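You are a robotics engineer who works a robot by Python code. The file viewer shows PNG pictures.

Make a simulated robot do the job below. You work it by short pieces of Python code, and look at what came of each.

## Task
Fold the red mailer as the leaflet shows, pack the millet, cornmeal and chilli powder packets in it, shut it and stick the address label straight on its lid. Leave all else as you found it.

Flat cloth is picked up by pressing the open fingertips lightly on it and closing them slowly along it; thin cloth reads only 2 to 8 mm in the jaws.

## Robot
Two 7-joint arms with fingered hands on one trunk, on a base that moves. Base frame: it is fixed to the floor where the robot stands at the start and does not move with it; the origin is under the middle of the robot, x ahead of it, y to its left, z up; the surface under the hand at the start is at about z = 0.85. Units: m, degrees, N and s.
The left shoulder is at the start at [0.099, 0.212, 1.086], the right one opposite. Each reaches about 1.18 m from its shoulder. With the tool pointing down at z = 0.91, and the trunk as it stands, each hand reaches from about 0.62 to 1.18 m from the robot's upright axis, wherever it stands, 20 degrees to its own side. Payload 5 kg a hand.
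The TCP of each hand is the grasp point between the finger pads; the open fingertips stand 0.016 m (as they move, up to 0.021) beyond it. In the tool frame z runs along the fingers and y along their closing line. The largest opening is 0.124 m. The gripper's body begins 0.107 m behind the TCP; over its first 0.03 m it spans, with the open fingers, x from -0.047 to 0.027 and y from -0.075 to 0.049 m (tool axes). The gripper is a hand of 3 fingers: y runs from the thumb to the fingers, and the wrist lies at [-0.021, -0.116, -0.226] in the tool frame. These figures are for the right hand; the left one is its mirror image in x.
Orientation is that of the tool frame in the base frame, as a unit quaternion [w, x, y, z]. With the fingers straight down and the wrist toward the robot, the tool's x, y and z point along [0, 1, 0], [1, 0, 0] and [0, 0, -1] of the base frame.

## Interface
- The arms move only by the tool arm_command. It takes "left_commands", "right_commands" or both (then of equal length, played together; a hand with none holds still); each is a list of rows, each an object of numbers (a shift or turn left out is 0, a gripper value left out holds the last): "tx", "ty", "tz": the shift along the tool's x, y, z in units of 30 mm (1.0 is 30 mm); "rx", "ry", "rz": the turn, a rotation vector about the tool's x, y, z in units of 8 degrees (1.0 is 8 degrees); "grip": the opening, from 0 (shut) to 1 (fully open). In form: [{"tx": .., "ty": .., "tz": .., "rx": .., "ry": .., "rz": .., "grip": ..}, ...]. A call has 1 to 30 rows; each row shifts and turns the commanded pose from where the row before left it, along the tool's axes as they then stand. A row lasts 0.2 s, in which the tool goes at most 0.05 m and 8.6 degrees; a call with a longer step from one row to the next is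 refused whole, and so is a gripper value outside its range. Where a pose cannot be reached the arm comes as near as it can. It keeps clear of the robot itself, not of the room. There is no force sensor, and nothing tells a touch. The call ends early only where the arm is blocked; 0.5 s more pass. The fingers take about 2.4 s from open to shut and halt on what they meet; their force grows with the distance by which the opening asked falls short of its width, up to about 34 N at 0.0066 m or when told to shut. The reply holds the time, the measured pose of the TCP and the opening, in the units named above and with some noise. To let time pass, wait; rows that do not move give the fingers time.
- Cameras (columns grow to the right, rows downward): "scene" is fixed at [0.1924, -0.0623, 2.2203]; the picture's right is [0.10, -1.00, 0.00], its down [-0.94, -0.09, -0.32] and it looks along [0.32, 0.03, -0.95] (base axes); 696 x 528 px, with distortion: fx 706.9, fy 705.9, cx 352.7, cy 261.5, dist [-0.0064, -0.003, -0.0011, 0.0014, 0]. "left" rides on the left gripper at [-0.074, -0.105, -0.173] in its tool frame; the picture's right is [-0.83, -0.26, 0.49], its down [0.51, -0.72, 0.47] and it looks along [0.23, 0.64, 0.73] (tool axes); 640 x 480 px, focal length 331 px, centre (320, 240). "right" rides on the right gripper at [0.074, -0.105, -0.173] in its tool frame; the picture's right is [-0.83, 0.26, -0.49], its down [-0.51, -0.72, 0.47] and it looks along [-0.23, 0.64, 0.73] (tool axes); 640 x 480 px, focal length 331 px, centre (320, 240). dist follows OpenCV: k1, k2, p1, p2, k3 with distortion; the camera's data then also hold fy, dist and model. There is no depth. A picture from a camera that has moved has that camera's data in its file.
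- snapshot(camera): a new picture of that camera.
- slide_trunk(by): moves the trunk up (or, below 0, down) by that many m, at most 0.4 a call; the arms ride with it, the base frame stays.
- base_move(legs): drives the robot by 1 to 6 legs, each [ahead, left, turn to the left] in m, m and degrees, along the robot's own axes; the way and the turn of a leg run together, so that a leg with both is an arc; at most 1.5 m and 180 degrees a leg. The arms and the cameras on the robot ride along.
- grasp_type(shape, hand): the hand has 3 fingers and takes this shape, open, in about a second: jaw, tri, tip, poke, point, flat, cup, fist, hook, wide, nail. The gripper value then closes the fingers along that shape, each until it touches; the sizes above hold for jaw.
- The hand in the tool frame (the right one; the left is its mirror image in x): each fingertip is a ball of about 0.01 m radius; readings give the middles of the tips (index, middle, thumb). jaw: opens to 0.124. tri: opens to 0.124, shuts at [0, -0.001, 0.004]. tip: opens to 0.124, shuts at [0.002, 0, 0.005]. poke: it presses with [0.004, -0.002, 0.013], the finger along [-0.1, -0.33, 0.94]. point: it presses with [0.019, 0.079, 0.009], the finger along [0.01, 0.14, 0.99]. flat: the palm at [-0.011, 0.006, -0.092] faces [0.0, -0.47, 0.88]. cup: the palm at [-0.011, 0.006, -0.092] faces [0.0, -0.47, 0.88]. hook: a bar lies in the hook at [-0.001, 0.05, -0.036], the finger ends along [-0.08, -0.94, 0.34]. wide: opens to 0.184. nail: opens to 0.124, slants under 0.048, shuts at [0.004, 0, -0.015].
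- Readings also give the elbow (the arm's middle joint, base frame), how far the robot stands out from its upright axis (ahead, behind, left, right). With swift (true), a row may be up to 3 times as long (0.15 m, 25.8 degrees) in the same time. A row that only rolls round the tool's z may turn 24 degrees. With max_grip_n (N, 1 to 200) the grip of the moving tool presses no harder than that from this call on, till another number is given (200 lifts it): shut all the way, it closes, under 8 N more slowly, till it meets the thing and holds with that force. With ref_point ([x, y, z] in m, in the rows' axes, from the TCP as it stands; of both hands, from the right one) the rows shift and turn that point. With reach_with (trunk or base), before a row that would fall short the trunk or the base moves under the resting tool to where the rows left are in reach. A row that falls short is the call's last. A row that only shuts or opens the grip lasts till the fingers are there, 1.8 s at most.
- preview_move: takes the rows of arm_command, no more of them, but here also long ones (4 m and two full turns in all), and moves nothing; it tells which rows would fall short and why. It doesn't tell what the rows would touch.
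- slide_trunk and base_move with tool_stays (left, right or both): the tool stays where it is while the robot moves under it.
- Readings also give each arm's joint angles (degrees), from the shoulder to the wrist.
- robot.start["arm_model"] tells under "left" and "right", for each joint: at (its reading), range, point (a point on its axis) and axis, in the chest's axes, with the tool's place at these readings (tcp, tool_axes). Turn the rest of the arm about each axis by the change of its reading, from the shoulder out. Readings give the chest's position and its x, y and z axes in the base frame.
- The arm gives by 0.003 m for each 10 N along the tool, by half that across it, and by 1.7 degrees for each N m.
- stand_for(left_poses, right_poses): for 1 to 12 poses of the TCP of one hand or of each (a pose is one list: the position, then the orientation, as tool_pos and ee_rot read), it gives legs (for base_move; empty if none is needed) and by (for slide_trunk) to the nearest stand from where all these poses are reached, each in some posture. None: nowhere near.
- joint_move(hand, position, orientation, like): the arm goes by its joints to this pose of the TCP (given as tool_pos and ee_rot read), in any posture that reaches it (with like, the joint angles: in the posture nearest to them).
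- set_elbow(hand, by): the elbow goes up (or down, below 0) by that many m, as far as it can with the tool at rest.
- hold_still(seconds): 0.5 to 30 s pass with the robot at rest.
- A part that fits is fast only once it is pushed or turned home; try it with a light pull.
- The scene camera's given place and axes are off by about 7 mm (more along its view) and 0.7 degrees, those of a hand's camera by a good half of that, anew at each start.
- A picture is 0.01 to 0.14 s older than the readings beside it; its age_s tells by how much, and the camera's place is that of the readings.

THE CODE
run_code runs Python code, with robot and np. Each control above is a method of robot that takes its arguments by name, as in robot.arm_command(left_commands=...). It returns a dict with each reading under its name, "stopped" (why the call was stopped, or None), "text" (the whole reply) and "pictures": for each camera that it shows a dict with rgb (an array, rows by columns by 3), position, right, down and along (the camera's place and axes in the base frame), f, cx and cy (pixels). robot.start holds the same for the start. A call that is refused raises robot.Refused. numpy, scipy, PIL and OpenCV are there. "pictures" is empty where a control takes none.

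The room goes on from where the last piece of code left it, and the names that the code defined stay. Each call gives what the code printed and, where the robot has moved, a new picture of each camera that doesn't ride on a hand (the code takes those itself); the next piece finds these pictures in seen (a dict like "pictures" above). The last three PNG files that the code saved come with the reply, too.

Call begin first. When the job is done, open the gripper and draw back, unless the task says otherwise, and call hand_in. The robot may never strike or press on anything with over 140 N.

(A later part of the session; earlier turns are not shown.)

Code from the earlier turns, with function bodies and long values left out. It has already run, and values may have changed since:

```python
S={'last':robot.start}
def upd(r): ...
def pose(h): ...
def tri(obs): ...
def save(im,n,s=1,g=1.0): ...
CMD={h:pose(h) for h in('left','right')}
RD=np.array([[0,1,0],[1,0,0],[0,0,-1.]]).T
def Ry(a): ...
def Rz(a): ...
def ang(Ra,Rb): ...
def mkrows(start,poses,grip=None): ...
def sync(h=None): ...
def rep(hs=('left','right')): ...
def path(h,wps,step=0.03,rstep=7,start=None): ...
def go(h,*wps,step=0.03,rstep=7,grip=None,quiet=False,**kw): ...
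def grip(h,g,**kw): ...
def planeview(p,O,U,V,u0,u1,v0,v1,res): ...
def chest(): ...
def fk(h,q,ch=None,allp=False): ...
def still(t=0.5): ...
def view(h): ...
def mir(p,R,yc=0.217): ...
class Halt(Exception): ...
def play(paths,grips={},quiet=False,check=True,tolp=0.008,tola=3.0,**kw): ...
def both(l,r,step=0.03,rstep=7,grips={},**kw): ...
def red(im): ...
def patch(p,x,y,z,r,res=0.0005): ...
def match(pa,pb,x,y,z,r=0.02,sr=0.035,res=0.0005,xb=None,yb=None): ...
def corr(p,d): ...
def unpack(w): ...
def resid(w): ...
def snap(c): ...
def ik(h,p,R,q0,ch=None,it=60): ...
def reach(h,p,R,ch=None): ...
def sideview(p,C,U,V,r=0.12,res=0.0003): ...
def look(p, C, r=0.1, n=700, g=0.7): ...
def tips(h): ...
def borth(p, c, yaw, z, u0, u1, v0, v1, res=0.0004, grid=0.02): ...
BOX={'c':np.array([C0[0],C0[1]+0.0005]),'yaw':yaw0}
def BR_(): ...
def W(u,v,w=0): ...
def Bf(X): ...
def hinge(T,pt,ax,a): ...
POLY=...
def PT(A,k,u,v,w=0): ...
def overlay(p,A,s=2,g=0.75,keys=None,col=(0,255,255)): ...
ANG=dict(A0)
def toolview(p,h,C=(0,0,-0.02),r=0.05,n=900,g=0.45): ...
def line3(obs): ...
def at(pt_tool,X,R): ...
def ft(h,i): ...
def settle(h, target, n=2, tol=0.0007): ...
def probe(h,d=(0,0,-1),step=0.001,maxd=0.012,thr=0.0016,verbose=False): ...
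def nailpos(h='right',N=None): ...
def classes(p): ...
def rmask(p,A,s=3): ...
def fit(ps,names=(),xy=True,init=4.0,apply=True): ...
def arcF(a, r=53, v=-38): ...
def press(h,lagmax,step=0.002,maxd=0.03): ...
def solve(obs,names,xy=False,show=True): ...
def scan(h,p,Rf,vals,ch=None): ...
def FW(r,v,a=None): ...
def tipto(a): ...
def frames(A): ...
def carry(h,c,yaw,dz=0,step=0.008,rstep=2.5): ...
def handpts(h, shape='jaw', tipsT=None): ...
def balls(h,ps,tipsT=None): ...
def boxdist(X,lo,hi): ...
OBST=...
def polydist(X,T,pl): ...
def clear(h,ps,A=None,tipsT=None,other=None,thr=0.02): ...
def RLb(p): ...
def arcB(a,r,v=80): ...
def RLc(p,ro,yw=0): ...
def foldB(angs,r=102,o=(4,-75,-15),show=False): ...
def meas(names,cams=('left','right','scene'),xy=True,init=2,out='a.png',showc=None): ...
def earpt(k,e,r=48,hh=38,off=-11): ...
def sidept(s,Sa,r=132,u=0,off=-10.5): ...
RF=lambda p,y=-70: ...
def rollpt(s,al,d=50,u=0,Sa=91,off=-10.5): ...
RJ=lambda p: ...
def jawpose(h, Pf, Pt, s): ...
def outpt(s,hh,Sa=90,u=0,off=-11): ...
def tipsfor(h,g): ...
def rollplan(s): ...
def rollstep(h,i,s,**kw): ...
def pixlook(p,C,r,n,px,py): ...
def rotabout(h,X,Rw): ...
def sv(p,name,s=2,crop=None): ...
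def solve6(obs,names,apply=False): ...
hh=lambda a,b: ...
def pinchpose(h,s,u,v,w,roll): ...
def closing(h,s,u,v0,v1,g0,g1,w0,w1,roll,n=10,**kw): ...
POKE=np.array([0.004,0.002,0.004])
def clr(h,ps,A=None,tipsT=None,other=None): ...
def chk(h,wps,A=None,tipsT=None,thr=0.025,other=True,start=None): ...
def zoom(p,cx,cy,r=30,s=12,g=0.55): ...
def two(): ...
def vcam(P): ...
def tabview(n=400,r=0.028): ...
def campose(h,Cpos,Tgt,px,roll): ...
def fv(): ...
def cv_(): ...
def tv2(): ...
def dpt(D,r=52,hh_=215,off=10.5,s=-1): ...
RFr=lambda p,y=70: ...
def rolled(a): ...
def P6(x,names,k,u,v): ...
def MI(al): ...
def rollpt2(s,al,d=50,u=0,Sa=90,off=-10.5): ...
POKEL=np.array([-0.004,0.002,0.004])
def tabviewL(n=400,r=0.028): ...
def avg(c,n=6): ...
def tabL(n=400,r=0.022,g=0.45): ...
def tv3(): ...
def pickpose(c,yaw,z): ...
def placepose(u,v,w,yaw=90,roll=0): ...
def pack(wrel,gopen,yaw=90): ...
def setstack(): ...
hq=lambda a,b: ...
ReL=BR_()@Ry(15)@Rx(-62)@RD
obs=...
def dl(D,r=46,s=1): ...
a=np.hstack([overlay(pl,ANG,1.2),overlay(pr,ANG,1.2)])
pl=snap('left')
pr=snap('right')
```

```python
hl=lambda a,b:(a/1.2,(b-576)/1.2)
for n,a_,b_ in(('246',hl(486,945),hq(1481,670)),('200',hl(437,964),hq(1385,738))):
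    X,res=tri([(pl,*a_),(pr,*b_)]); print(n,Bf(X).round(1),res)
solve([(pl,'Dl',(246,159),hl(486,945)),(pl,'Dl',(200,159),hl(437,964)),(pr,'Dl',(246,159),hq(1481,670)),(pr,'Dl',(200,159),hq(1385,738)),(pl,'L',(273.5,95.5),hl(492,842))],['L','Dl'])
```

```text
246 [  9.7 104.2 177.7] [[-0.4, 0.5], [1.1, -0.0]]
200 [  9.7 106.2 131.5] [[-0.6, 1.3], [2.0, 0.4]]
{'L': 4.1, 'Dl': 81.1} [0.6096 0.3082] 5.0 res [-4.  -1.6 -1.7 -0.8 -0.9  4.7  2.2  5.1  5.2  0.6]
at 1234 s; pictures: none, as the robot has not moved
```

```python
ANG.update(B=86,L=3.5,Dl=81,Dr=80,T=0)
wp=[pinchpose('right',-1,-41,0,100,0),pinchpose('right',-1,-60,-20,135,0),pinchpose('right',-1,-110,-100,160,0)]
chk('right',wp,thr=0.03); go('right',wp[0],step=0.012,tolp=0.012); go('right',*wp[1:],step=0.025)
grip('right',0.15); r=upd(robot.grasp_type(shape='poke',hand='right')); still(1.0); sync('right'); print(S['last']['right_fingertips'])
def tpt(T,r=52,v=0,off=-10.5,A=None): return PT({**ANG,**(A or {}),'T':T},'T',273.5+r,v,off)
def lpt(a,v=0,off=10.5,A=None): return PT({**ANG,**(A or {})},'L',141+a,v,off)
for roll in (0,45,70,90,-45,-70,-90):
  for yaw in (0,20):
    R=BR_()@Rz(yaw)@Ry(-80)@RD@Rz(roll)
    P=at(POKE,lpt(103),R); s=[]
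    for T in (45,70,97):
        c=clr('right',P,{'T':T}); s.append('%d'%(c['T'][0]*1000))
    print(roll,yaw,s,clear('right',P,thr=0.03),'wr',Bf(P[0]+P[1]@[-0.021,-0.116,-0.226]).round(0),reach('right',*P),'rot %.0f'%ang(R,CMD['right'][1]))
for T in (-15,0,45,97):
  for yaw,pit in ((-90,0),(-90,-25),(-60,-10)):
    R=BR_()@Rz(yaw)@Ry(pit)@RD; P=at(POKEL,tpt(T),R); print(T,yaw,pit,clear('left',P,{'T':max(T,0)},thr=0.02),reach('left',*P))
```

```text
right path n=21: base:3(middle2@0) corn:4(middle2@0) board:4(middle2@0) F:11(index2@0) Il:11(middle1@0) Ml:11(middle1@0) stack:16(index2@0) Dr:17(wrist@0) FEl:17(middle1@0) Sl:17(middle1@0) Mr:17(thumb1@0) Ir:17(thumb1@0) FEr:24(thumb1@0) Sr:24(thumb1@0) hand:55(middle1/thumb1@20)
right pos [0.5716 0.3017 0.9644] err [ 2.9 -2.9  0.4] ang 0.4 open 0.1237 t 1238.0
right pos [0.4921 0.3982 1.0278] err [0.9 0.1 3.8] ang 0.4 open 0.1237 t 1240.2
right opening 0.017 [[0.008, 0.0161, 0.0041], [-0.016, 0.0185, 0.0051], [0.0008, -0.0179, 0.0035]]
[[0.0051, 0.0018, 0.0041], [-0.0134, -0.0053, -0.0555], [0.0088, -0.0045, -0.0502]]
0 0 ['13', '-6', '-10'] L:0(index2) T:21(index2) wr [-182.  -25.   98.] (array([ 83.,  15., -55., 108., -53., -56.,  73.]), np.float64(0.0001), np.float64(35.5)) rot 114
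0 20 ['7', '-8', '-10'] L:1(index2) T:21(index2) F:27(wrist) wr [-158. -108.   98.] (array([ 70.,  10., -33., 109., -28., -22.,  49.]), np.float64(0.0), np.float64(32.5)) rot 102
45 0 ['20', '14', '-10'] L:0(index2) T:21(index2) wr [-179.   66.  114.] (array([ 78.,  -1., -48., 102., -63., -77., 102.]), np.float64(0.0), np.float64(22.3)) rot 146
45 20 ['20', '10', '-10'] L:1(index2) T:21(index2) wr [-186.  -22.  114.] (array([ 70.,   1., -36., 109., -47., -51.,  93.]), np.float64(0.0), np.float64(23.5)) rot 131
70 0 ['20', '20', '-7'] L:0(index2) T:20(index2) Dl:25(thumb1) wr [-172.  102.  151.] (array([ 77.,  -9., -43.,  99., -63., -87., 116.]), np.float64(0.0001), np.float64(13.8)) rot 164
70 20 ['20', '18', '-10'] L:0(index2) T:20(index2) Dr:27(palm) wr [-193.   15.  151.] (array([ 74.,  -2., -39., 109., -44., -71., 111.]), np.float64(0.0), np.float64(21.2)) rot 149
90 0 ['20', '20', '-4'] L:0(index2) T:20(index2) Dl:21(thumb1) wr [-165.  118.  189.] (array([ 78., -15., -39.,  97., -60., -94., 128.]), np.float64(0.0001), np.float64(8.0)) rot 180
90 20 ['20', '20', '-4'] L:0(index2) T:20(index2) wr [-192.   32.  189.] (array([ 78.,  -4., -40., 108., -37., -85., 124.]), np.float64(0.0001), np.float64(18.9)) rot 164
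-45 0 ['11', '-8', '-9'] L:1(index2) T:22(index2) wr [-173. -101.  149.] (array([ 99.,  30., -66., 112., -24., -41.,  36.]), np.float64(0.0), np.float64(31.9)) rot 90
-45 20 ['12', '-7', '-8'] L:1(index2) Dr:12(thumb1) F:12(cam) FEr:15(cam) Sr:19(cam) Mr:20(cam) Ir:20(cam) T:22(index2) wr [-124. -176.  149.] (array([ 92.,  31., -53., 106.,  12., -11.,   3.]), np.float64(0.0), np.float64(37.5)) rot 83
-70 0 ['17', '0', '-7'] L:1(index2) T:22(index2) Dr:27(thumb1) wr [-164. -119.  197.] (array([113.,  34., -76., 112.,  -1., -36.,  10.]), np.float64(0.0), np.float64(32.0)) rot 82
-70 20 ['22', '2', '-8'] Dr:-6(thumb1) L:1(index2) T:22(index2) Sr:23(cam) Mr:24(cam) F:25(cam) FEr:26(cam) Ir:27(cam) wr [-109. -191.  197.] (array([112.,  38., -74., 105.,  44.,  -7., -31.]), np.float64(0.0), np.float64(39.1)) rot 80
-90 0 ['22', '10', '-10'] L:1(index2) Dr:21(thumb1) T:22(index2) wr [-157. -118.  238.] (array([123.,  34., -83., 111.,  21., -36., -15.]), np.float64(0.0), np.float64(33.2)) rot 80
-90 20 ['22', '12', '-9'] Dr:-9(thumb1) L:1(index2) T:22(index2) wr [-103. -187.  238.] (array([124.,  38., -85., 104.,  79., -12., -74.]), np.float64(0.0001), np.float64(40.2)) rot 82
-15 -90 0 T:12(index2) (array([133.,  25., -63.,  54., 107., -94., -48.]), np.float64(0.0001), np.float64(20.9))
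-15 -90 -25 T:12(index2) (array([121.,  30., -49.,  60., 116., -83., -51.]), np.float64(0.0001), np.float64(31.6))
-15 -60 -10 T:13(index2) (array([128.,  36., -62.,  77.,  96., -73., -14.]), np.float64(0.0), np.float64(41.8))
0 -90 0 T:-1(index2) (array([133.,  26., -63.,  57., 108., -94., -46.]), np.float64(0.0001), np.float64(21.1))
0 -90 -25 T:-1(index2) (array([121.,  31., -49.,  64., 117., -83., -49.]), np.float64(0.0001), np.float64(32.3))
0 -60 -10 T:0(index2) (array([128.,  37., -61.,  79.,  96., -73., -12.]), np.float64(0.0), np.float64(41.6))
45 -90 0 T:0(index2) (array([131.,  31., -62.,  68., 109., -92., -40.]), np.float64(0.0001), np.float64(23.1))
45 -90 -25 T:0(index2) (array([118.,  36., -48.,  74., 117., -80., -44.]), np.float64(0.0001), np.float64(35.5))
45 -60 -10 T:0(index2) (array([127.,  41., -62.,  87.,  95., -72.,  -7.]), np.float64(0.0), np.float64(42.6))
97 -90 0 T:1(index2) (array([127.,  34., -63.,  77., 108., -89., -38.]), np.float64(0.0), np.float64(26.4))
97 -90 -25 T:1(index2) (array([114.,  39., -49.,  81., 118., -76., -44.]), np.float64(0.0001), np.float64(39.2))
97 -60 -10 T:1(index2) (array([124.,  44., -63.,  94.,  94., -69.,  -5.]), np.float64(0.0), np.float64(45.6))
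at 1246 s; pictures: scene
```

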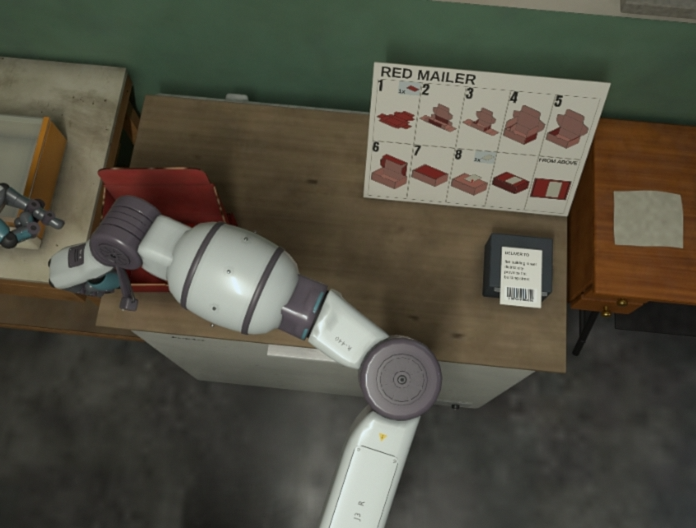

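```python
import inspect
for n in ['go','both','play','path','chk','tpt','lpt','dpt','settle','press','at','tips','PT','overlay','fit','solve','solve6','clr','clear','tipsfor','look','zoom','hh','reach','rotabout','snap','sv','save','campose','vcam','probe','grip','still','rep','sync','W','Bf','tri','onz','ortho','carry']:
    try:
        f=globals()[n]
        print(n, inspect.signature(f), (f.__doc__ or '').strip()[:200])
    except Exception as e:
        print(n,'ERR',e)
print(ANG, BOX)
print(OBST)
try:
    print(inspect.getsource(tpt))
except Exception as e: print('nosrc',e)
```

```text
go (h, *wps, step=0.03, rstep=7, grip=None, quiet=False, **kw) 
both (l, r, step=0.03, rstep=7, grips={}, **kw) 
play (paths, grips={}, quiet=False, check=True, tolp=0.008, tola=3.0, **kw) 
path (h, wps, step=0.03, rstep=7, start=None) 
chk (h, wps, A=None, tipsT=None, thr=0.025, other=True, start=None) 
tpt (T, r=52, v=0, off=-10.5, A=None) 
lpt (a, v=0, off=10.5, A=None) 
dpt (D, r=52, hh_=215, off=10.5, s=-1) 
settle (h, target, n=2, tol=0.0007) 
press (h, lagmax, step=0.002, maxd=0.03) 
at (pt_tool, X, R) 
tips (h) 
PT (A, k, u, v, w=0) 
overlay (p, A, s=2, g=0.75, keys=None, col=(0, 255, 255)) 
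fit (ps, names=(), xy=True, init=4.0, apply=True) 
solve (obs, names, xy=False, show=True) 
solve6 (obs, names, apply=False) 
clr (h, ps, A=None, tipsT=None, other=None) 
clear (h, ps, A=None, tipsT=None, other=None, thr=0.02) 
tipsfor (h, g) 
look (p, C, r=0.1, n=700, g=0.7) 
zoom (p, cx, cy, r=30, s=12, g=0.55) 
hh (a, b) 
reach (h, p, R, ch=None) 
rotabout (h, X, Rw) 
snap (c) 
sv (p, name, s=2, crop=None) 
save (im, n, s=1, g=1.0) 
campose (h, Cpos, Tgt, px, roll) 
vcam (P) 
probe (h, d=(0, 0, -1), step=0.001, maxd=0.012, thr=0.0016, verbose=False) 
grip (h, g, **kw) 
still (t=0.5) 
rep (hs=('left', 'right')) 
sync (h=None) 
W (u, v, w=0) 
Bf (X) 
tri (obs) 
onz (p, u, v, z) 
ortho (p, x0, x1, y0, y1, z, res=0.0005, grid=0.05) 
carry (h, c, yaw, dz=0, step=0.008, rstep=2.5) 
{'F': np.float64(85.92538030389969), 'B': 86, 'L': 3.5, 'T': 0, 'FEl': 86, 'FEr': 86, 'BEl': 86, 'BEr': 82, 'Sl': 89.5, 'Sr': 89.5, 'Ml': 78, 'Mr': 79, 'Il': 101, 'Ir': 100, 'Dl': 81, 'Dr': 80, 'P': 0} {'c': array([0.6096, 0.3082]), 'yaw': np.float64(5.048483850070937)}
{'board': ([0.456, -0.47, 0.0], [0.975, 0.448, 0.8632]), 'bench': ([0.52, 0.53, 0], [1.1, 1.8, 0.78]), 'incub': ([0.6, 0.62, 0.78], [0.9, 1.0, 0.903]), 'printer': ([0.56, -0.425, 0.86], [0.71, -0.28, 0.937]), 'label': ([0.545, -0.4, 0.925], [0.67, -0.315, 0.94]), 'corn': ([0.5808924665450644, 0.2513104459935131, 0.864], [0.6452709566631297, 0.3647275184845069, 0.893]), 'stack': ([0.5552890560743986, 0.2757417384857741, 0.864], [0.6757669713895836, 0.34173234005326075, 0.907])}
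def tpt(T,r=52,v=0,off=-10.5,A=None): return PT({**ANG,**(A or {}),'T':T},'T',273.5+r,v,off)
at 1246 s; pictures: none, as the robot has not moved
```

```python
S=snap('scene'); Lp=snap('left'); Rp=snap('right')
sv(S,'s.png',2); sv(Lp,'l.png',2); sv(Rp,'r.png',2)
rep()
```

```text
Traceback (most recent call last):
  File "code185", line 3, in <module>
    rep()
    ~~~^^
  File "code3", line 27, in rep
    p,R=pose(h); print(h,'pos',p,'err',((p-CMD[h][0])*1000).round(1),'ang %.1f'%ang(R,CMD[h][1]),'open',S['last'][h+'_opening'],'t',S['last']['time'])
        ~~~~^^^
  File "code2", line 14, in pose
    r=S['last']; return np.array(r[h+'_tool_pos']),q2R(r[h+'_ee_rot'])
      ~^^^^^^^^
KeyError: 'last'
at 1246 s; pictures: s.png, l.png, r.png
```

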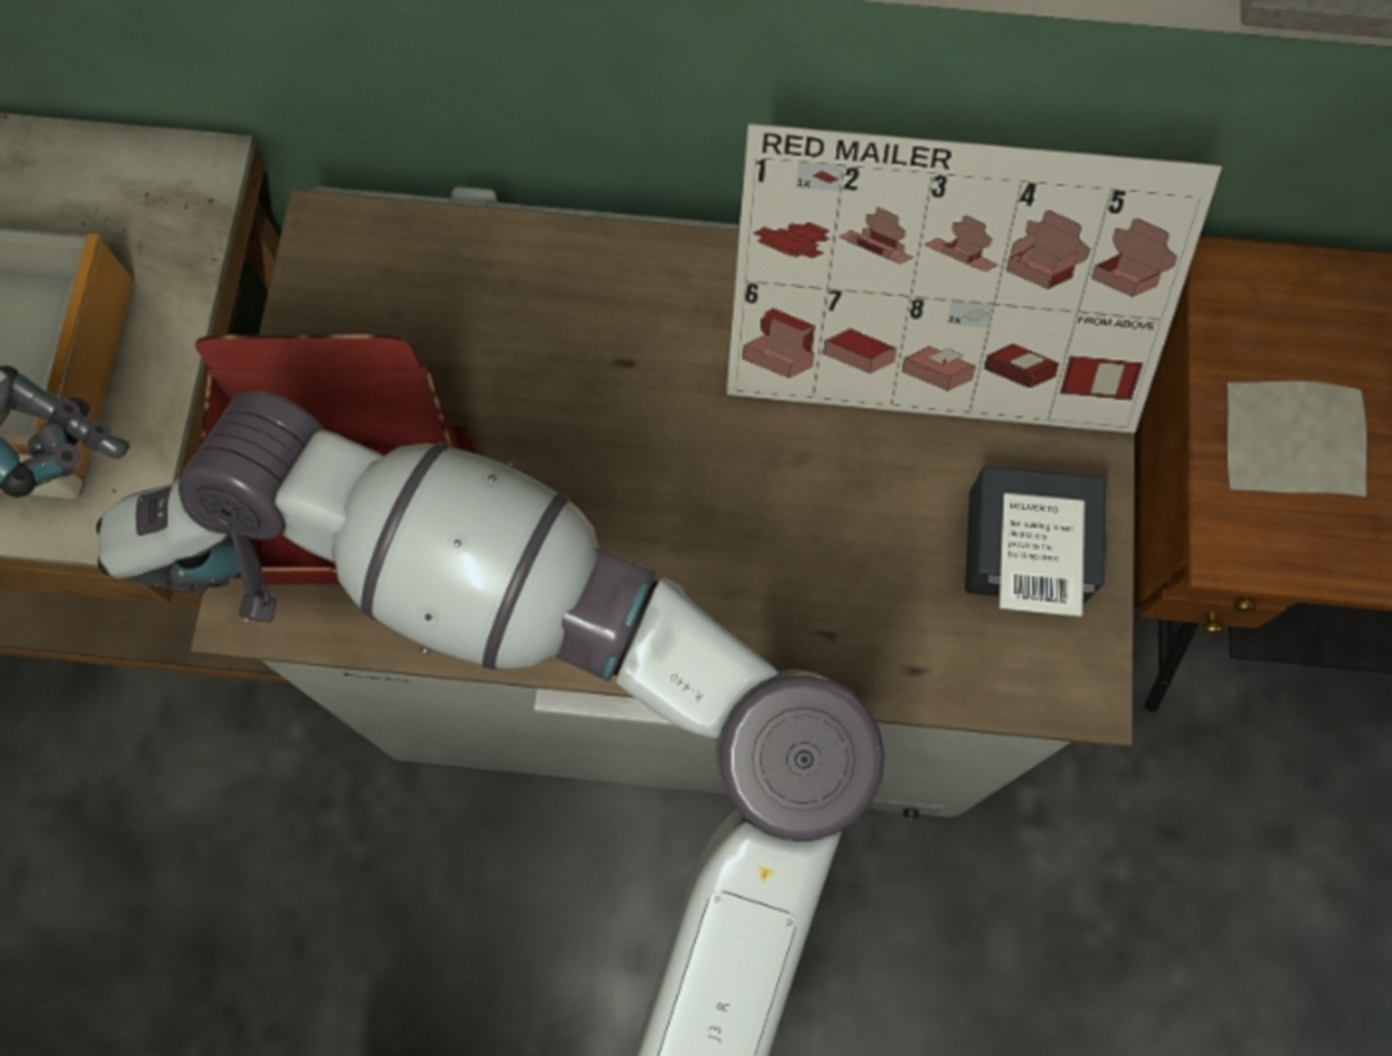

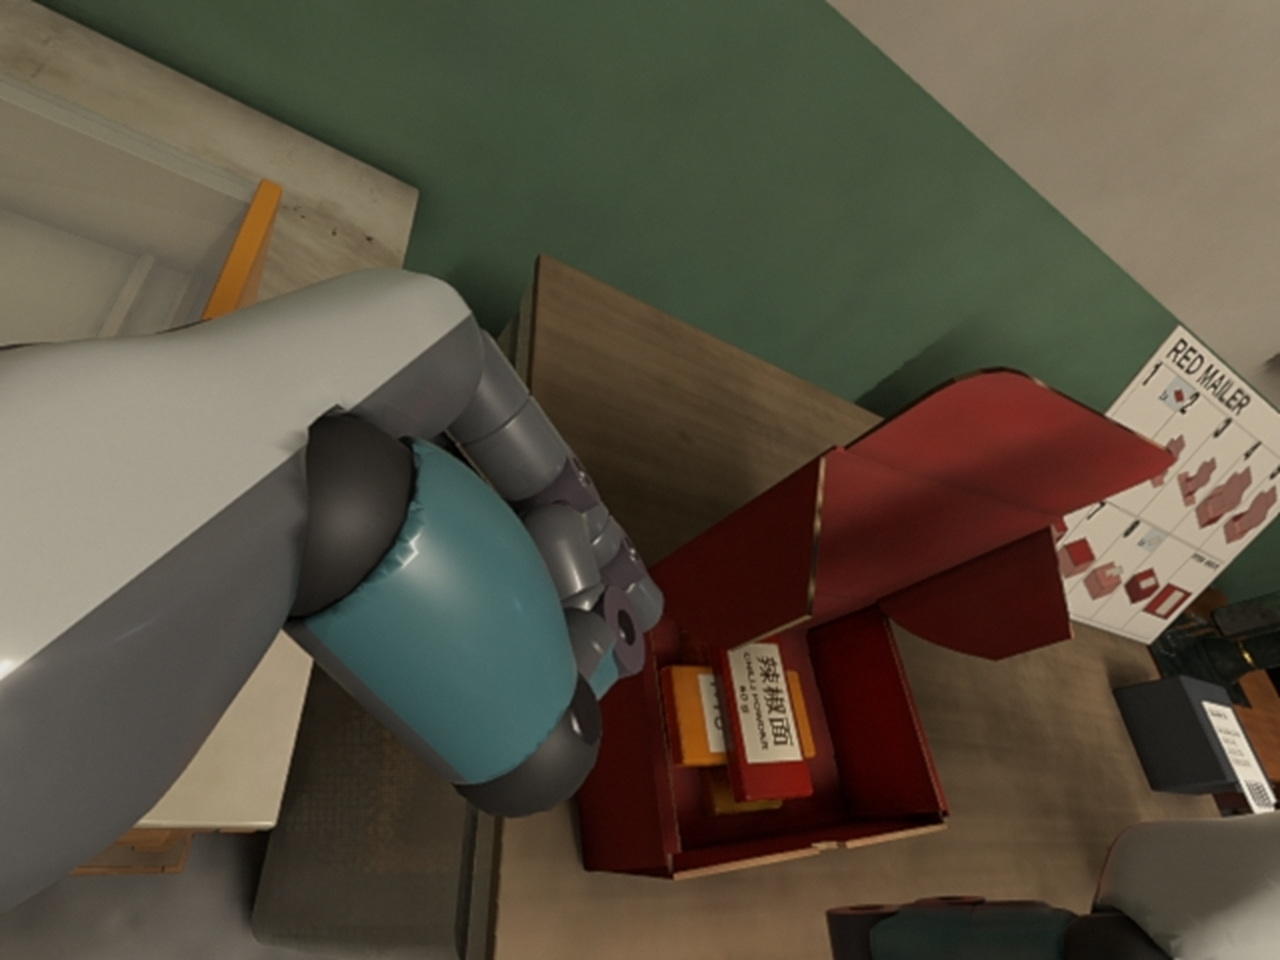

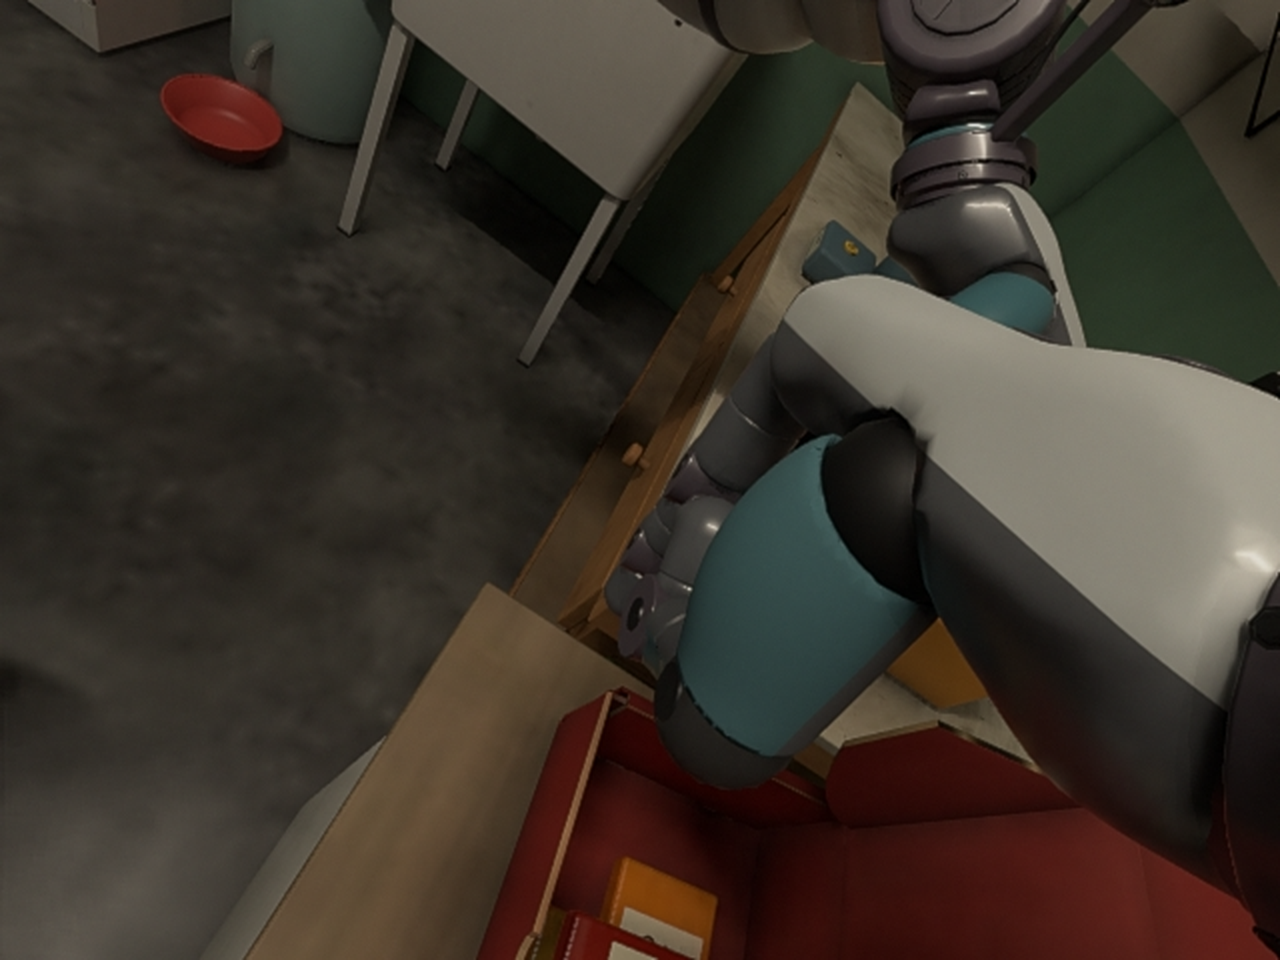

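```python
S={}
still(0.5); rep()
print(S['last']['text'])
for k,v in POLY.items(): print(k,np.array(v).round(1).tolist())
```

```text
left pos [0.5999 0.4969 1.0341] err [-0.5 -1.7 -3.8] ang 0.4 open 0.0 t 1246.1
right pos [0.4922 0.3982 1.0277] err [0. 0. 0.] ang 0.0 open 0.0 t 1246.1
time: 1246.1
left_tool_pos: [0.5999, 0.4969, 1.0341]
left_ee_rot: [0.301, 0.522, 0.672, -0.43]
left_opening: 0.0
left_shape: poke
left_fingertips: [[-0.0045, 0.0015, 0.0037], [0.0133, -0.0039, -0.057], [-0.009, -0.0039, -0.0496]]
left_joint angles: [115.8, 72.2, -68.7, 100.6, 115.0, -47.8, 55.6]
left_elbow: [0.0969, 0.8719, 1.0612]
right_tool_pos: [0.4922, 0.3982, 1.0277]
right_ee_rot: [0.001, -0.041, 0.999, 0.001]
right_opening: 0.0
right_shape: poke
right_fingertips: [[0.0051, 0.0018, 0.0041], [-0.0134, -0.0053, -0.0555], [0.0088, -0.0045, -0.0502]]
right_joint angles: [139.8, 19.0, -86.9, 91.0, 117.5, -62.9, -24.8]
right_elbow: [0.3579, -0.1217, 1.1882]
trunk travel left (down, up): [-0.272, 0.291]
robot x, y, heading: [-0.1908, 0.2146, -0.8]
stands out: [0.847, 0.298, 0.74, 0.409]
chest position: [-0.1052, 0.2161, 1.0927]
chest axes: [[0.8046, -0.008, -0.5937], [0.01, 1.0, 0.0], [0.5937, -0.0059, 0.8047]]
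base [[-70.0, -107.5], [70.0, -107.5], [70.0, 107.5], [-70.0, 107.5]]
F [[-70.0, -104.5], [-139.5, -104.5], [-139.5, -10.0], [-129.0, 0.0], [-139.5, 10.0], [-139.5, 104.5], [-70.0, 104.5]]
B [[70.0, -104.5], [141.0, -104.5], [141.0, 104.5], [70.0, 104.5]]
L [[141.0, -95.5], [273.5, -95.5], [273.5, 95.5], [141.0, 95.5]]
T [[273.5, -92.0], [320.0, -92.0], [333.0, -87.0], [339.0, -75.0], [339.0, 75.0], [333.0, 87.0], [320.0, 92.0], [273.5, 92.0]]
FEl [[-72.5, 104.5], [-72.5, 167.0], [-75.0, 169.5], [-123.0, 169.5], [-136.0, 145.0], [-138.0, 104.5]]
BEl [[72.5, 104.5], [72.5, 167.0], [75.0, 169.5], [123.0, 169.5], [136.0, 145.0], [138.0, 104.5]]
Dl [[142.0, 95.5], [146.0, 110.0], [156.0, 125.0], [175.0, 143.0], [200.0, 159.0], [246.0, 159.0], [266.0, 98.0]]
Sl [[-70.0, 107.5], [-70.0, 179.0], [70.0, 179.0], [70.0, 107.5]]
Ml [[-67.0, 179.0], [-67.0, 185.5], [67.0, 185.5], [67.0, 179.0]]
Il [[-67.0, 185.5], [-64.0, 255.5], [-48.0, 255.5], [-48.0, 259.0], [-25.0, 259.0], [-25.0, 255.5], [25.0, 255.5], [25.0, 259.0], [48.0, 259.0], [48.0, 255.5], [64.0, 255.5], [67.0, 185.5]]
base_sl0 [[22, 99], [51, 99], [51, 104], [22, 104]]
base_sl1 [[-22, 99], [-51, 99], [-51, 104], [-22, 104]]
FEr [[-72.5, -104.5], [-72.5, -167.0], [-75.0, -169.5], [-123.0, -169.5], [-136.0, -145.0], [-138.0, -104.5]]
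BEr [[72.5, -104.5], [72.5, -167.0], [75.0, -169.5], [123.0, -169.5], [136.0, -145.0], [138.0, -104.5]]
Dr [[142.0, -95.5], [146.0, -110.0], [156.0, -125.0], [175.0, -143.0], [200.0, -159.0], [246.0, -159.0], [266.0, -98.0]]
Sr [[-70.0, -107.5], [-70.0, -179.0], [70.0, -179.0], [70.0, -107.5]]
Mr [[-67.0, -179.0], [-67.0, -185.5], [67.0, -185.5], [67.0, -179.0]]
Ir [[-67.0, -185.5], [-64.0, -255.5], [-48.0, -255.5], [-48.0, -259.0], [-25.0, -259.0], [-25.0, -255.5], [25.0, -255.5], [25.0, -259.0], [48.0, -259.0], [48.0, -255.5], [64.0, -255.5], [67.0, -185.5]]
base_sr0 [[22, -99], [51, -99], [51, -104], [22, -104]]
base_sr1 [[-22, -99], [-51, -99], [-51, -104], [-22, -104]]
at 1246 s; pictures: scene
```

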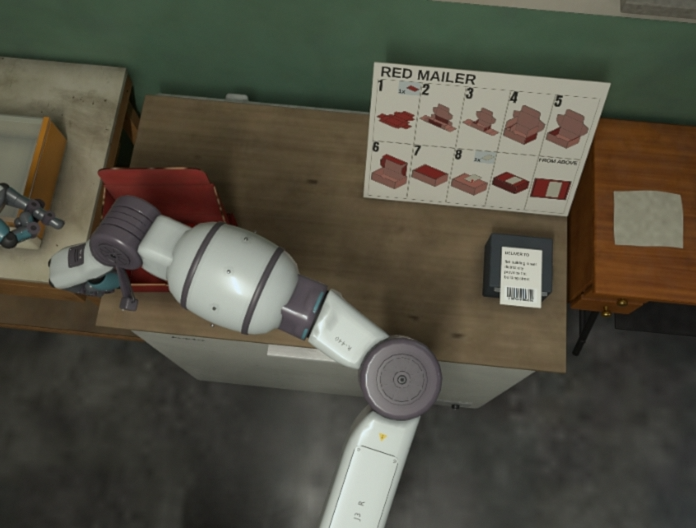

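```python
Rb=BR_()@Ry(-80)@RD@Rz(-90)
Rb2=BR_()@Ry(-80)@RD@Rz(-70)
print(Bf(lpt(103)), Bf(lpt(132.5,off=0)), Bf(tpt(0)), Bf(tpt(95)))
for R_ in (Rb,Rb2):
    w=[(W(-130,-60,190),BR_()@Rz(60)@RD),(W(-130,-80,200),BR_()@RD),at(POKE,W(-80,-20,185),R_),at(POKE,lpt(103,off=25),R_)]
    chk('right',w,thr=0.05)
    ps_=path('right',w,0.03,7)
    print(len(ps_))
    P=w[-1]; print('wrist',Bf(P[0]+P[1]@np.array([-0.021,-0.116,-0.226])).round(),'cam',Bf(P[0]+P[1]@np.array([0.074,-0.105,-0.173])).round())
    print(reach('right',*P))
    print(robot.preview_move(right_commands=mkrows(CMD['right'],w,None))['text'][:600])
```

```text
[ 65.3519   0.     173.9148] [ 76.109   0.    203.322] [ 87.0624   0.     255.2284] [ 23.4455   0.     209.7098]
right path n=61: L:15(index2@60) T:30(index2@60) Dr:31(thumb1@60) hand:98(palm/thumb1@0)
37
wrist [-171. -118.  239.] cam [-136. -107.  136.]
(array([123.,  35., -84., 113.,  20., -37., -14.]), np.float64(0.0), np.float64(30.9))
every row is in reach
right fingertips at the last pose, as now bent (base frame): [[0.661, 0.312, 1.035], [0.606, 0.301, 1.063], [0.608, 0.302, 1.04]]
right path n=59: L:15(index2@58) T:30(index2@58) Dr:37(thumb1@58) F:50(cam@58) hand:98(palm/thumb1@0)
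35
wrist [-179. -119.  197.] cam [-141.  -77.  104.]
(array([113.,  35., -77., 114.,  -1., -38.,  11.]), np.float64(0.0), np.float64(29.7))
every row is in reach
right fingertips at the last pose, as now bent (base frame): [[0.661, 0.313, 1.035], [0.606, 0.295, 1.06], [0.608, 0.304, 1.039]]
at 1246 s; pictures: scene
```

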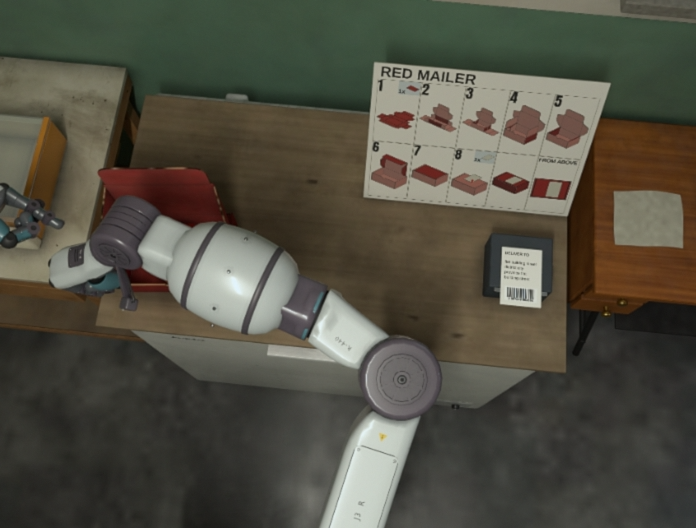

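```python
Rb=BR_()@Ry(-80)@RD@Rz(-80)
w=[(W(-130,-60,190),BR_()@Rz(60)@RD),(W(-130,-80,200),BR_()@RD),at(POKE,W(-80,-20,185),Rb)]
if chk('right',w,thr=0.05)>0.02:
    go('right',*w)
pl=snap('left'); pr=snap('right')
save(overlay(pl,ANG,2),'l.png'); save(overlay(pr,ANG,2),'r.png')
```

```text
right path n=48: hand:98(palm/thumb1@0)
right pos [0.5301 0.2768 1.0497] err [ 1.5 -1.5 -3.5] ang 0.5 open 0.0 t 1253.2
at 1253 s; pictures: scene, l.png, r.png
```

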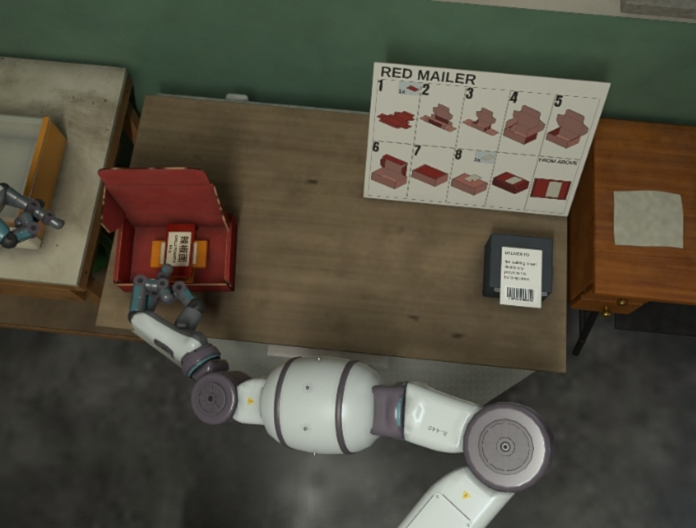

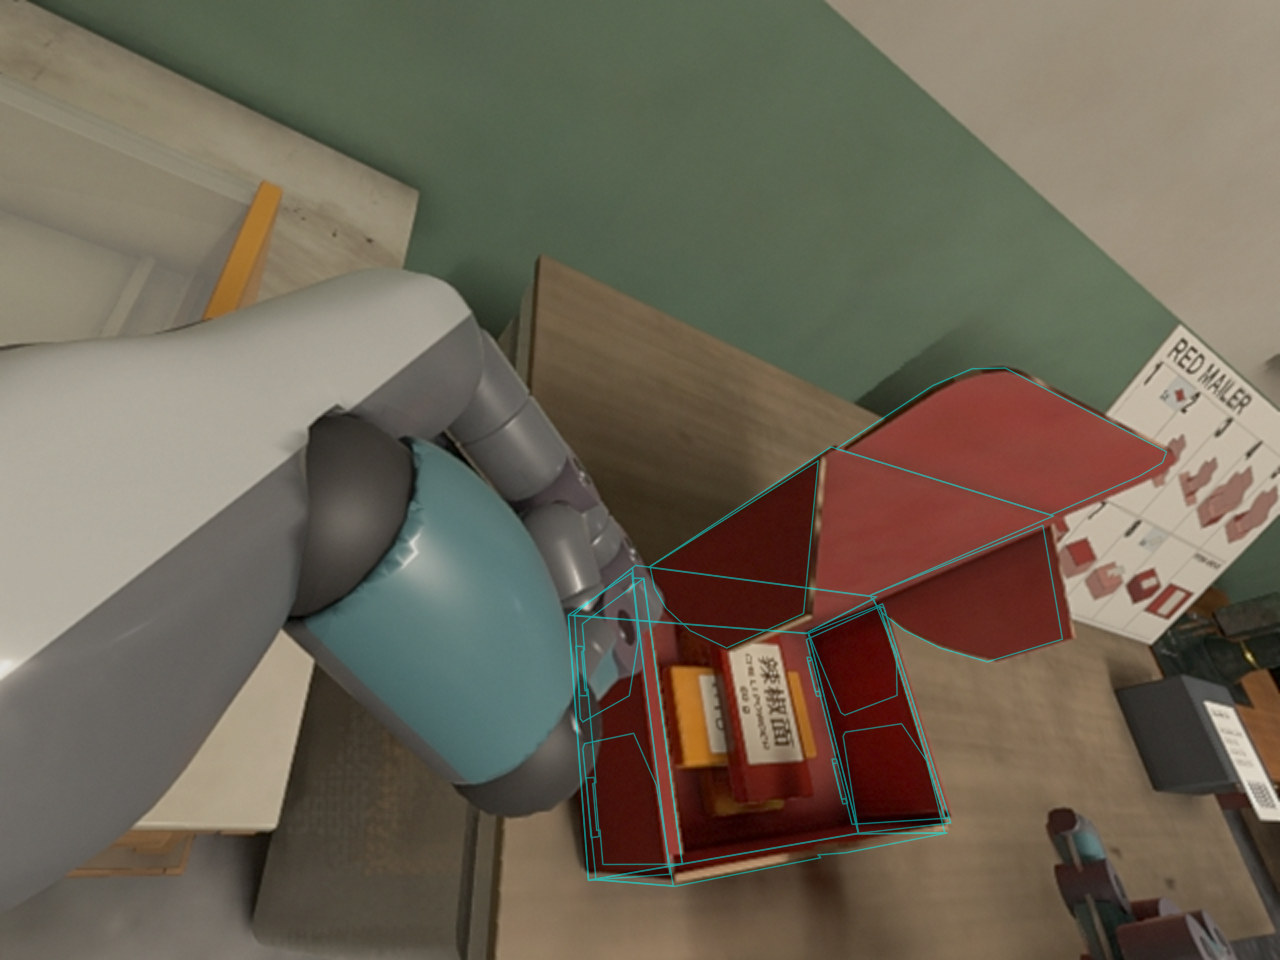

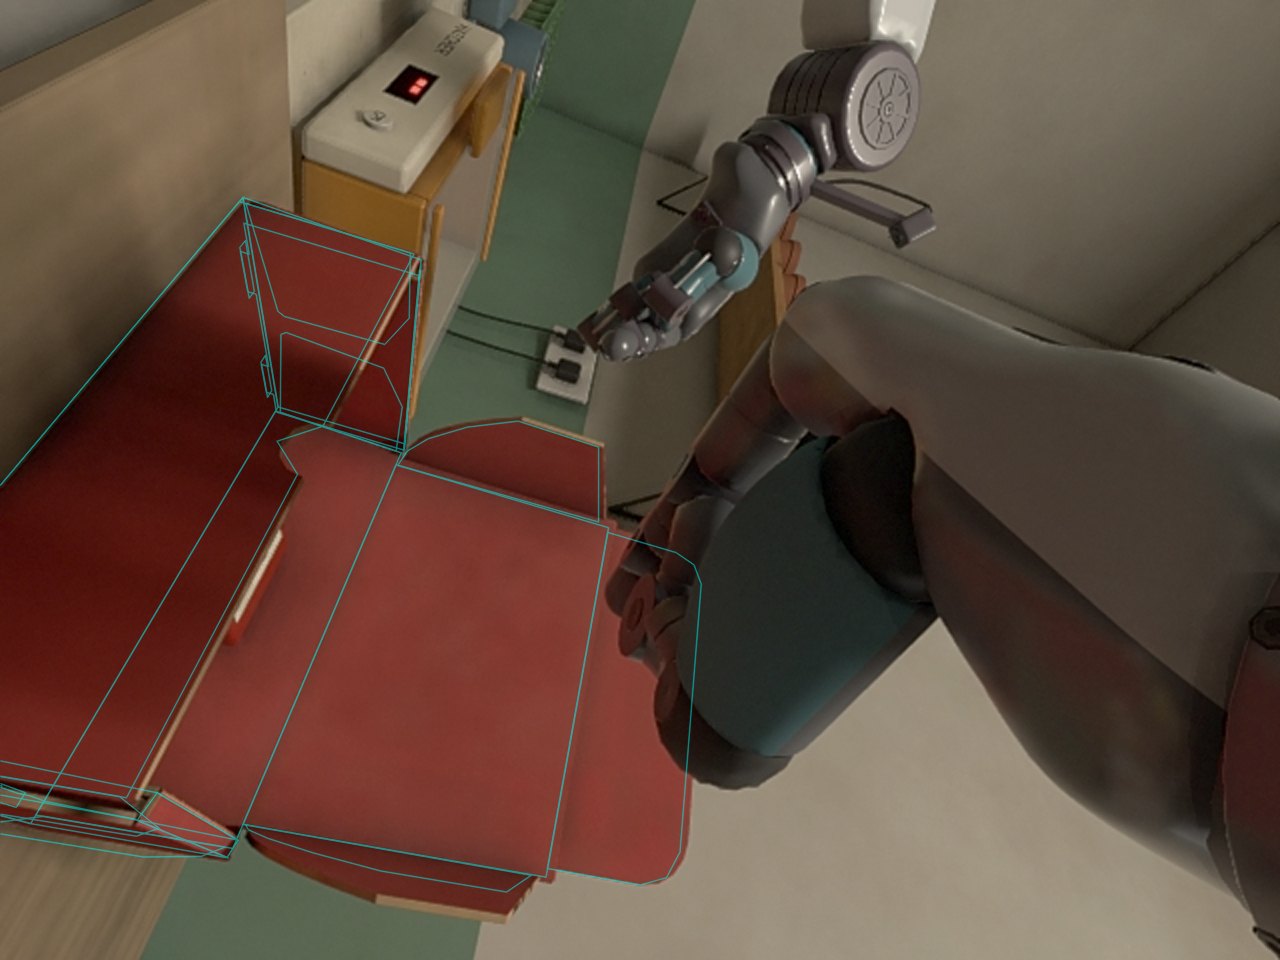

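```python
save(zoom(pr,230,430,50,9),'a.png'); save(zoom(pr,280,230,50,9),'b.png'); save(zoom(pl,500,295,50,9),'c.png')
A0=dict(ANG)
obs=[(pr,'Dr',(200,-159,0),hh(377,900)),(pr,'Dr',(246,-159,0),hh(507,918)),(pl,'Dr',(200,-159,0),hh(996,659)),(pl,'Dr',(246,-159,0),hh(1072,637)),
(pr,'Dl',(200,159,0),hh(522,420)),(pr,'Dl',(246,159,0),hh(603,445)),(pl,'Dl',(200,159,0),hh(724,648)),(pl,'Dl',(246,159,0),hh(812,616)),
(pr,'L',(273.5,-95.5,0),hh(553,880)),(pl,'L',(273.5,-95.5,0),hh(1060,518)),(pl,'L',(273.5,95.5,0),hh(832,449))]
solve(obs,['Dl','Dr','L'])
```

```text
{'Dl': 81.8, 'Dr': 72.3, 'L': 3.7} [0.6096 0.3082] 5.0 res [-3.  -1.2 -3.8 -0.  -1.7 -0.1 -2.4 -0.3 -2.5  0.7 -2.6  1.1  1.9  0.2 -3.7 -0.8 -3.7 -1.7 -3.4 -1.  -0.7 -0.9]
at 1253 s; pictures: a.png, b.png, c.png
```

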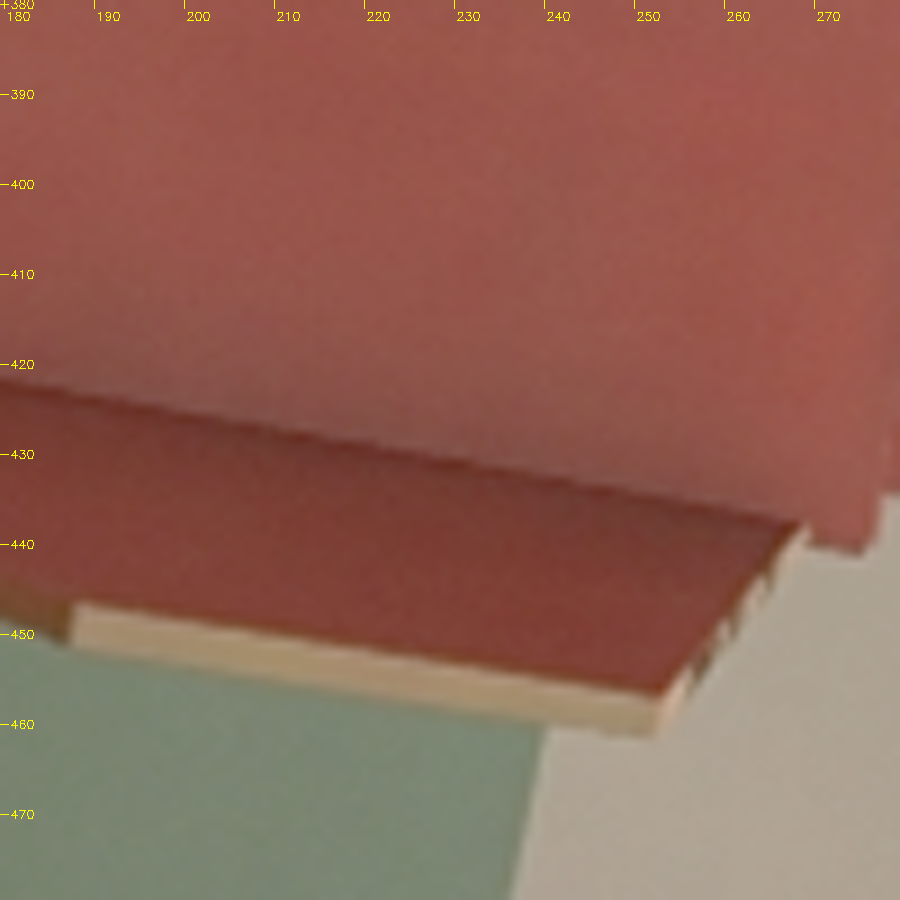

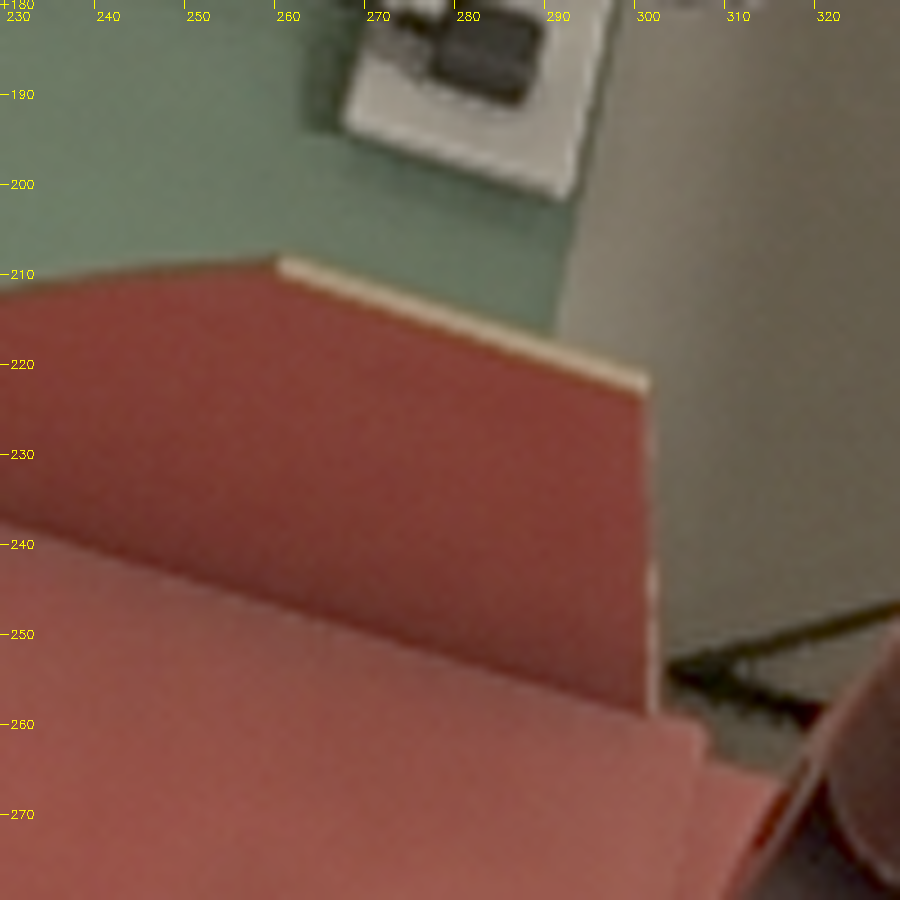

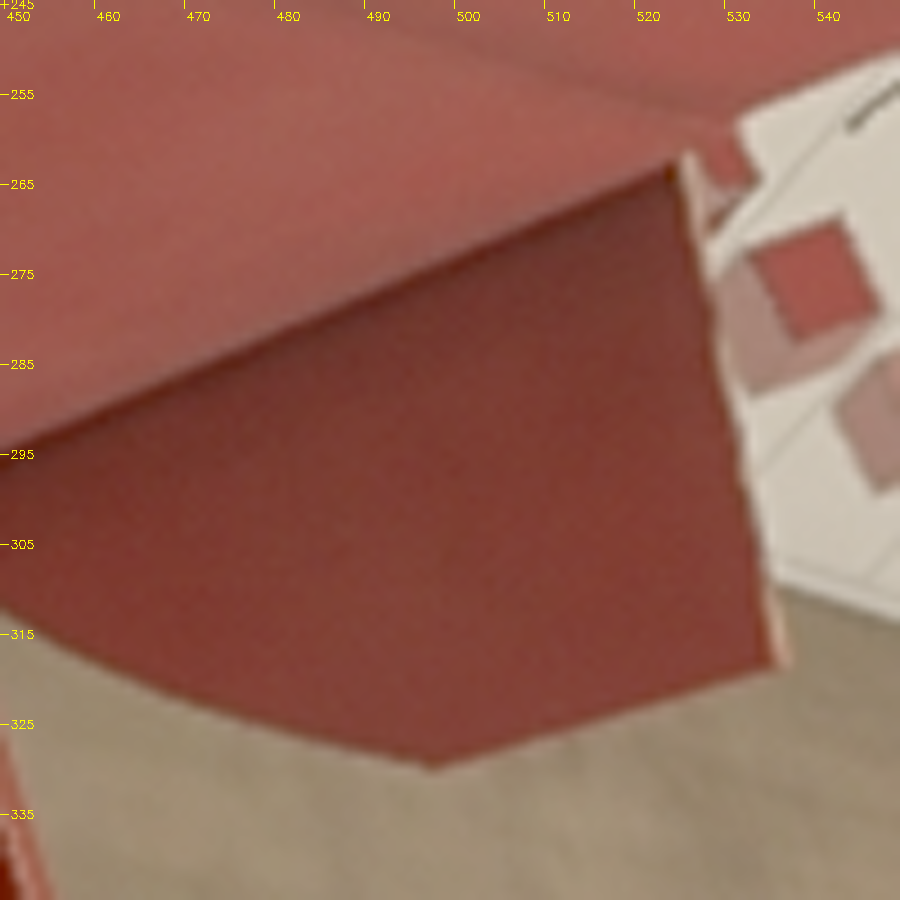

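```python
ANG['Dr']=73; ANG['Dl']=81; ANG['L']=3.7
Rt=BR_()@Rz(-70)@Ry(-15)@RD
Pb=at(POKE,lpt(103,v=-5,off=11.5),Rb)
wl=[(W(20,200,260),ReL),(W(80,170,310),Rt),at(POKEL,W(125,10,300),Rt),at(POKEL,tpt(-20,v=5),Rt)]
chk('left',wl,thr=0.05,other=(Pb,))
print(robot.preview_move(left_commands=mkrows(CMD['left'],wl+[at(POKEL,tpt(T,v=5),Rt) for T in (0,30,60,97)],None))['text'][:600])
for T in (0,30,60,70,80,90,97):
    P=at(POKEL,tpt(T,v=5),Rt)
    print(T,Bf(tpt(T)).round(),'L:',clear('left',P,{'T':T},other=(Pb,)),'| R:',clear('right',Pb,{'T':T}))
chk('right',[at(POKE,lpt(103,v=-5,off=40),Rb),Pb],thr=0.05)
```

```text
left path n=46: T:17(index2@45) L:43(index2@45) hand:66(index2/index2@45)
every row is in reach
left fingertips at the last pose, as now bent (base frame): [[0.63, 0.316, 1.07], [0.637, 0.342, 1.128], [0.618, 0.331, 1.121]]
0 [ 86.   0. 255.] L: T:0(index2) | R: L:2(index2)
30 [ 59.  -0. 254.] L: T:0(index2) hand:41(index2/middle1) | R: L:2(index2)
60 [ 36.   0. 239.] L: T:0(index2) hand:19(index2/middle2) | R: L:2(index2) T:12(middle1)
70 [ 31.  -0. 231.] L: T:0(index2) hand:11(index2/middle2) | R: L:2(index2) T:5(middle1)
80 [ 26.  -0. 223.] L: T:1(index2) hand:2(index2/middle2) | R: T:-4(middle1) L:2(index2)
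90 [ 24.   0. 214.] L: hand:-7(index2/middle2) T:1(index2) | R: T:-10(middle1) L:2(index2)
97 [ 23.   0. 208.] L: hand:-13(index2/middle2) T:1(index2) | R: T:-5(middle2) L:2(index2)
right path n=13: L:2(index2@12) T:23(index2@12) Dr:27(thumb1@12) F:45(cam@12) FEr:47(cam@12) Sr:48(cam@12) Ir:49(cam@12) Mr:49(cam@12) hand:136(palm/index2@12)
at 1253 s; pictures: scene
```

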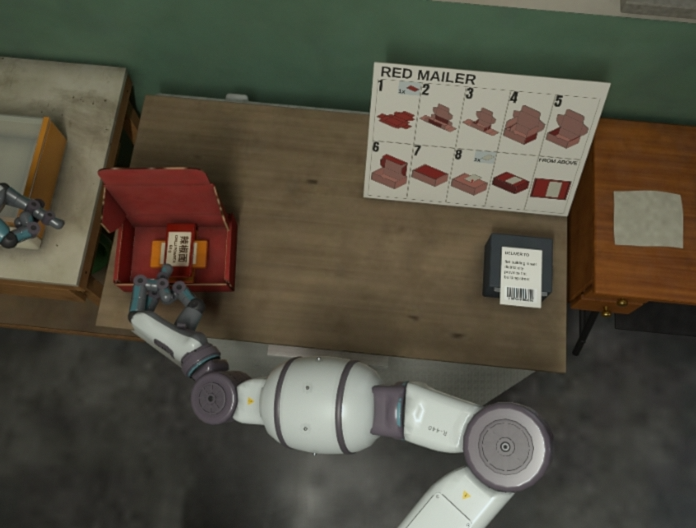

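```python
Pb75=at(POKE,lpt(75,v=-5,off=11.5),Rb)
chk('right',[Pb,Pb75],thr=0.04)
for T in (60,80,97):
    P=at(POKEL,tpt(T,v=5),Rt)
    print(T,'L:',clear('left',P,{'T':T},other=(Pb75,)),'| R:',clear('right',Pb75,{'T':T}))
go('left',*wl); settle('left',wl[-1])
P40=at(POKE,lpt(103,v=-5,off=30),Rb)
go('right',P40); settle('right',P40)
go('right',Pb,step=0.008)
pl=snap('left'); pr=snap('right')
save(overlay(pl,ANG,2),'l.png'); save(overlay(pr,ANG,2),'r.png')
```

```text
right path n=16: L:2(index2@13) T:23(index2@12) Dr:27(thumb1@12) F:30(cam@15) FEr:31(cam@15) Sr:35(cam@15) Ir:36(cam@15) Mr:36(cam@15) hand:135(palm/index2@14)
60 L: T:0(index2) hand:45(index2/middle1) | R: L:2(index2)
80 L: T:1(index2) hand:29(index2/middle2) | R: L:2(index2)
97 L: T:1(index2) hand:14(index2/middle2) | R: L:2(index2) T:5(middle1)
left pos [0.7138 0.3265 1.1162] err [-0.8 -0.2  0.4] ang 0.2 open 0.0 t 1259.3
right pos [0.6535 0.3065 1.0384] err [ 1.3  2.2 -3.8] ang 0.5 open 0.0 t 1263.6
right pos [0.6728 0.3033 1.0426] err [ 2.1 -2.6  0.5] ang 0.5 open 0.0 t 1266.8
at 1267 s; pictures: scene, l.png, r.png
```

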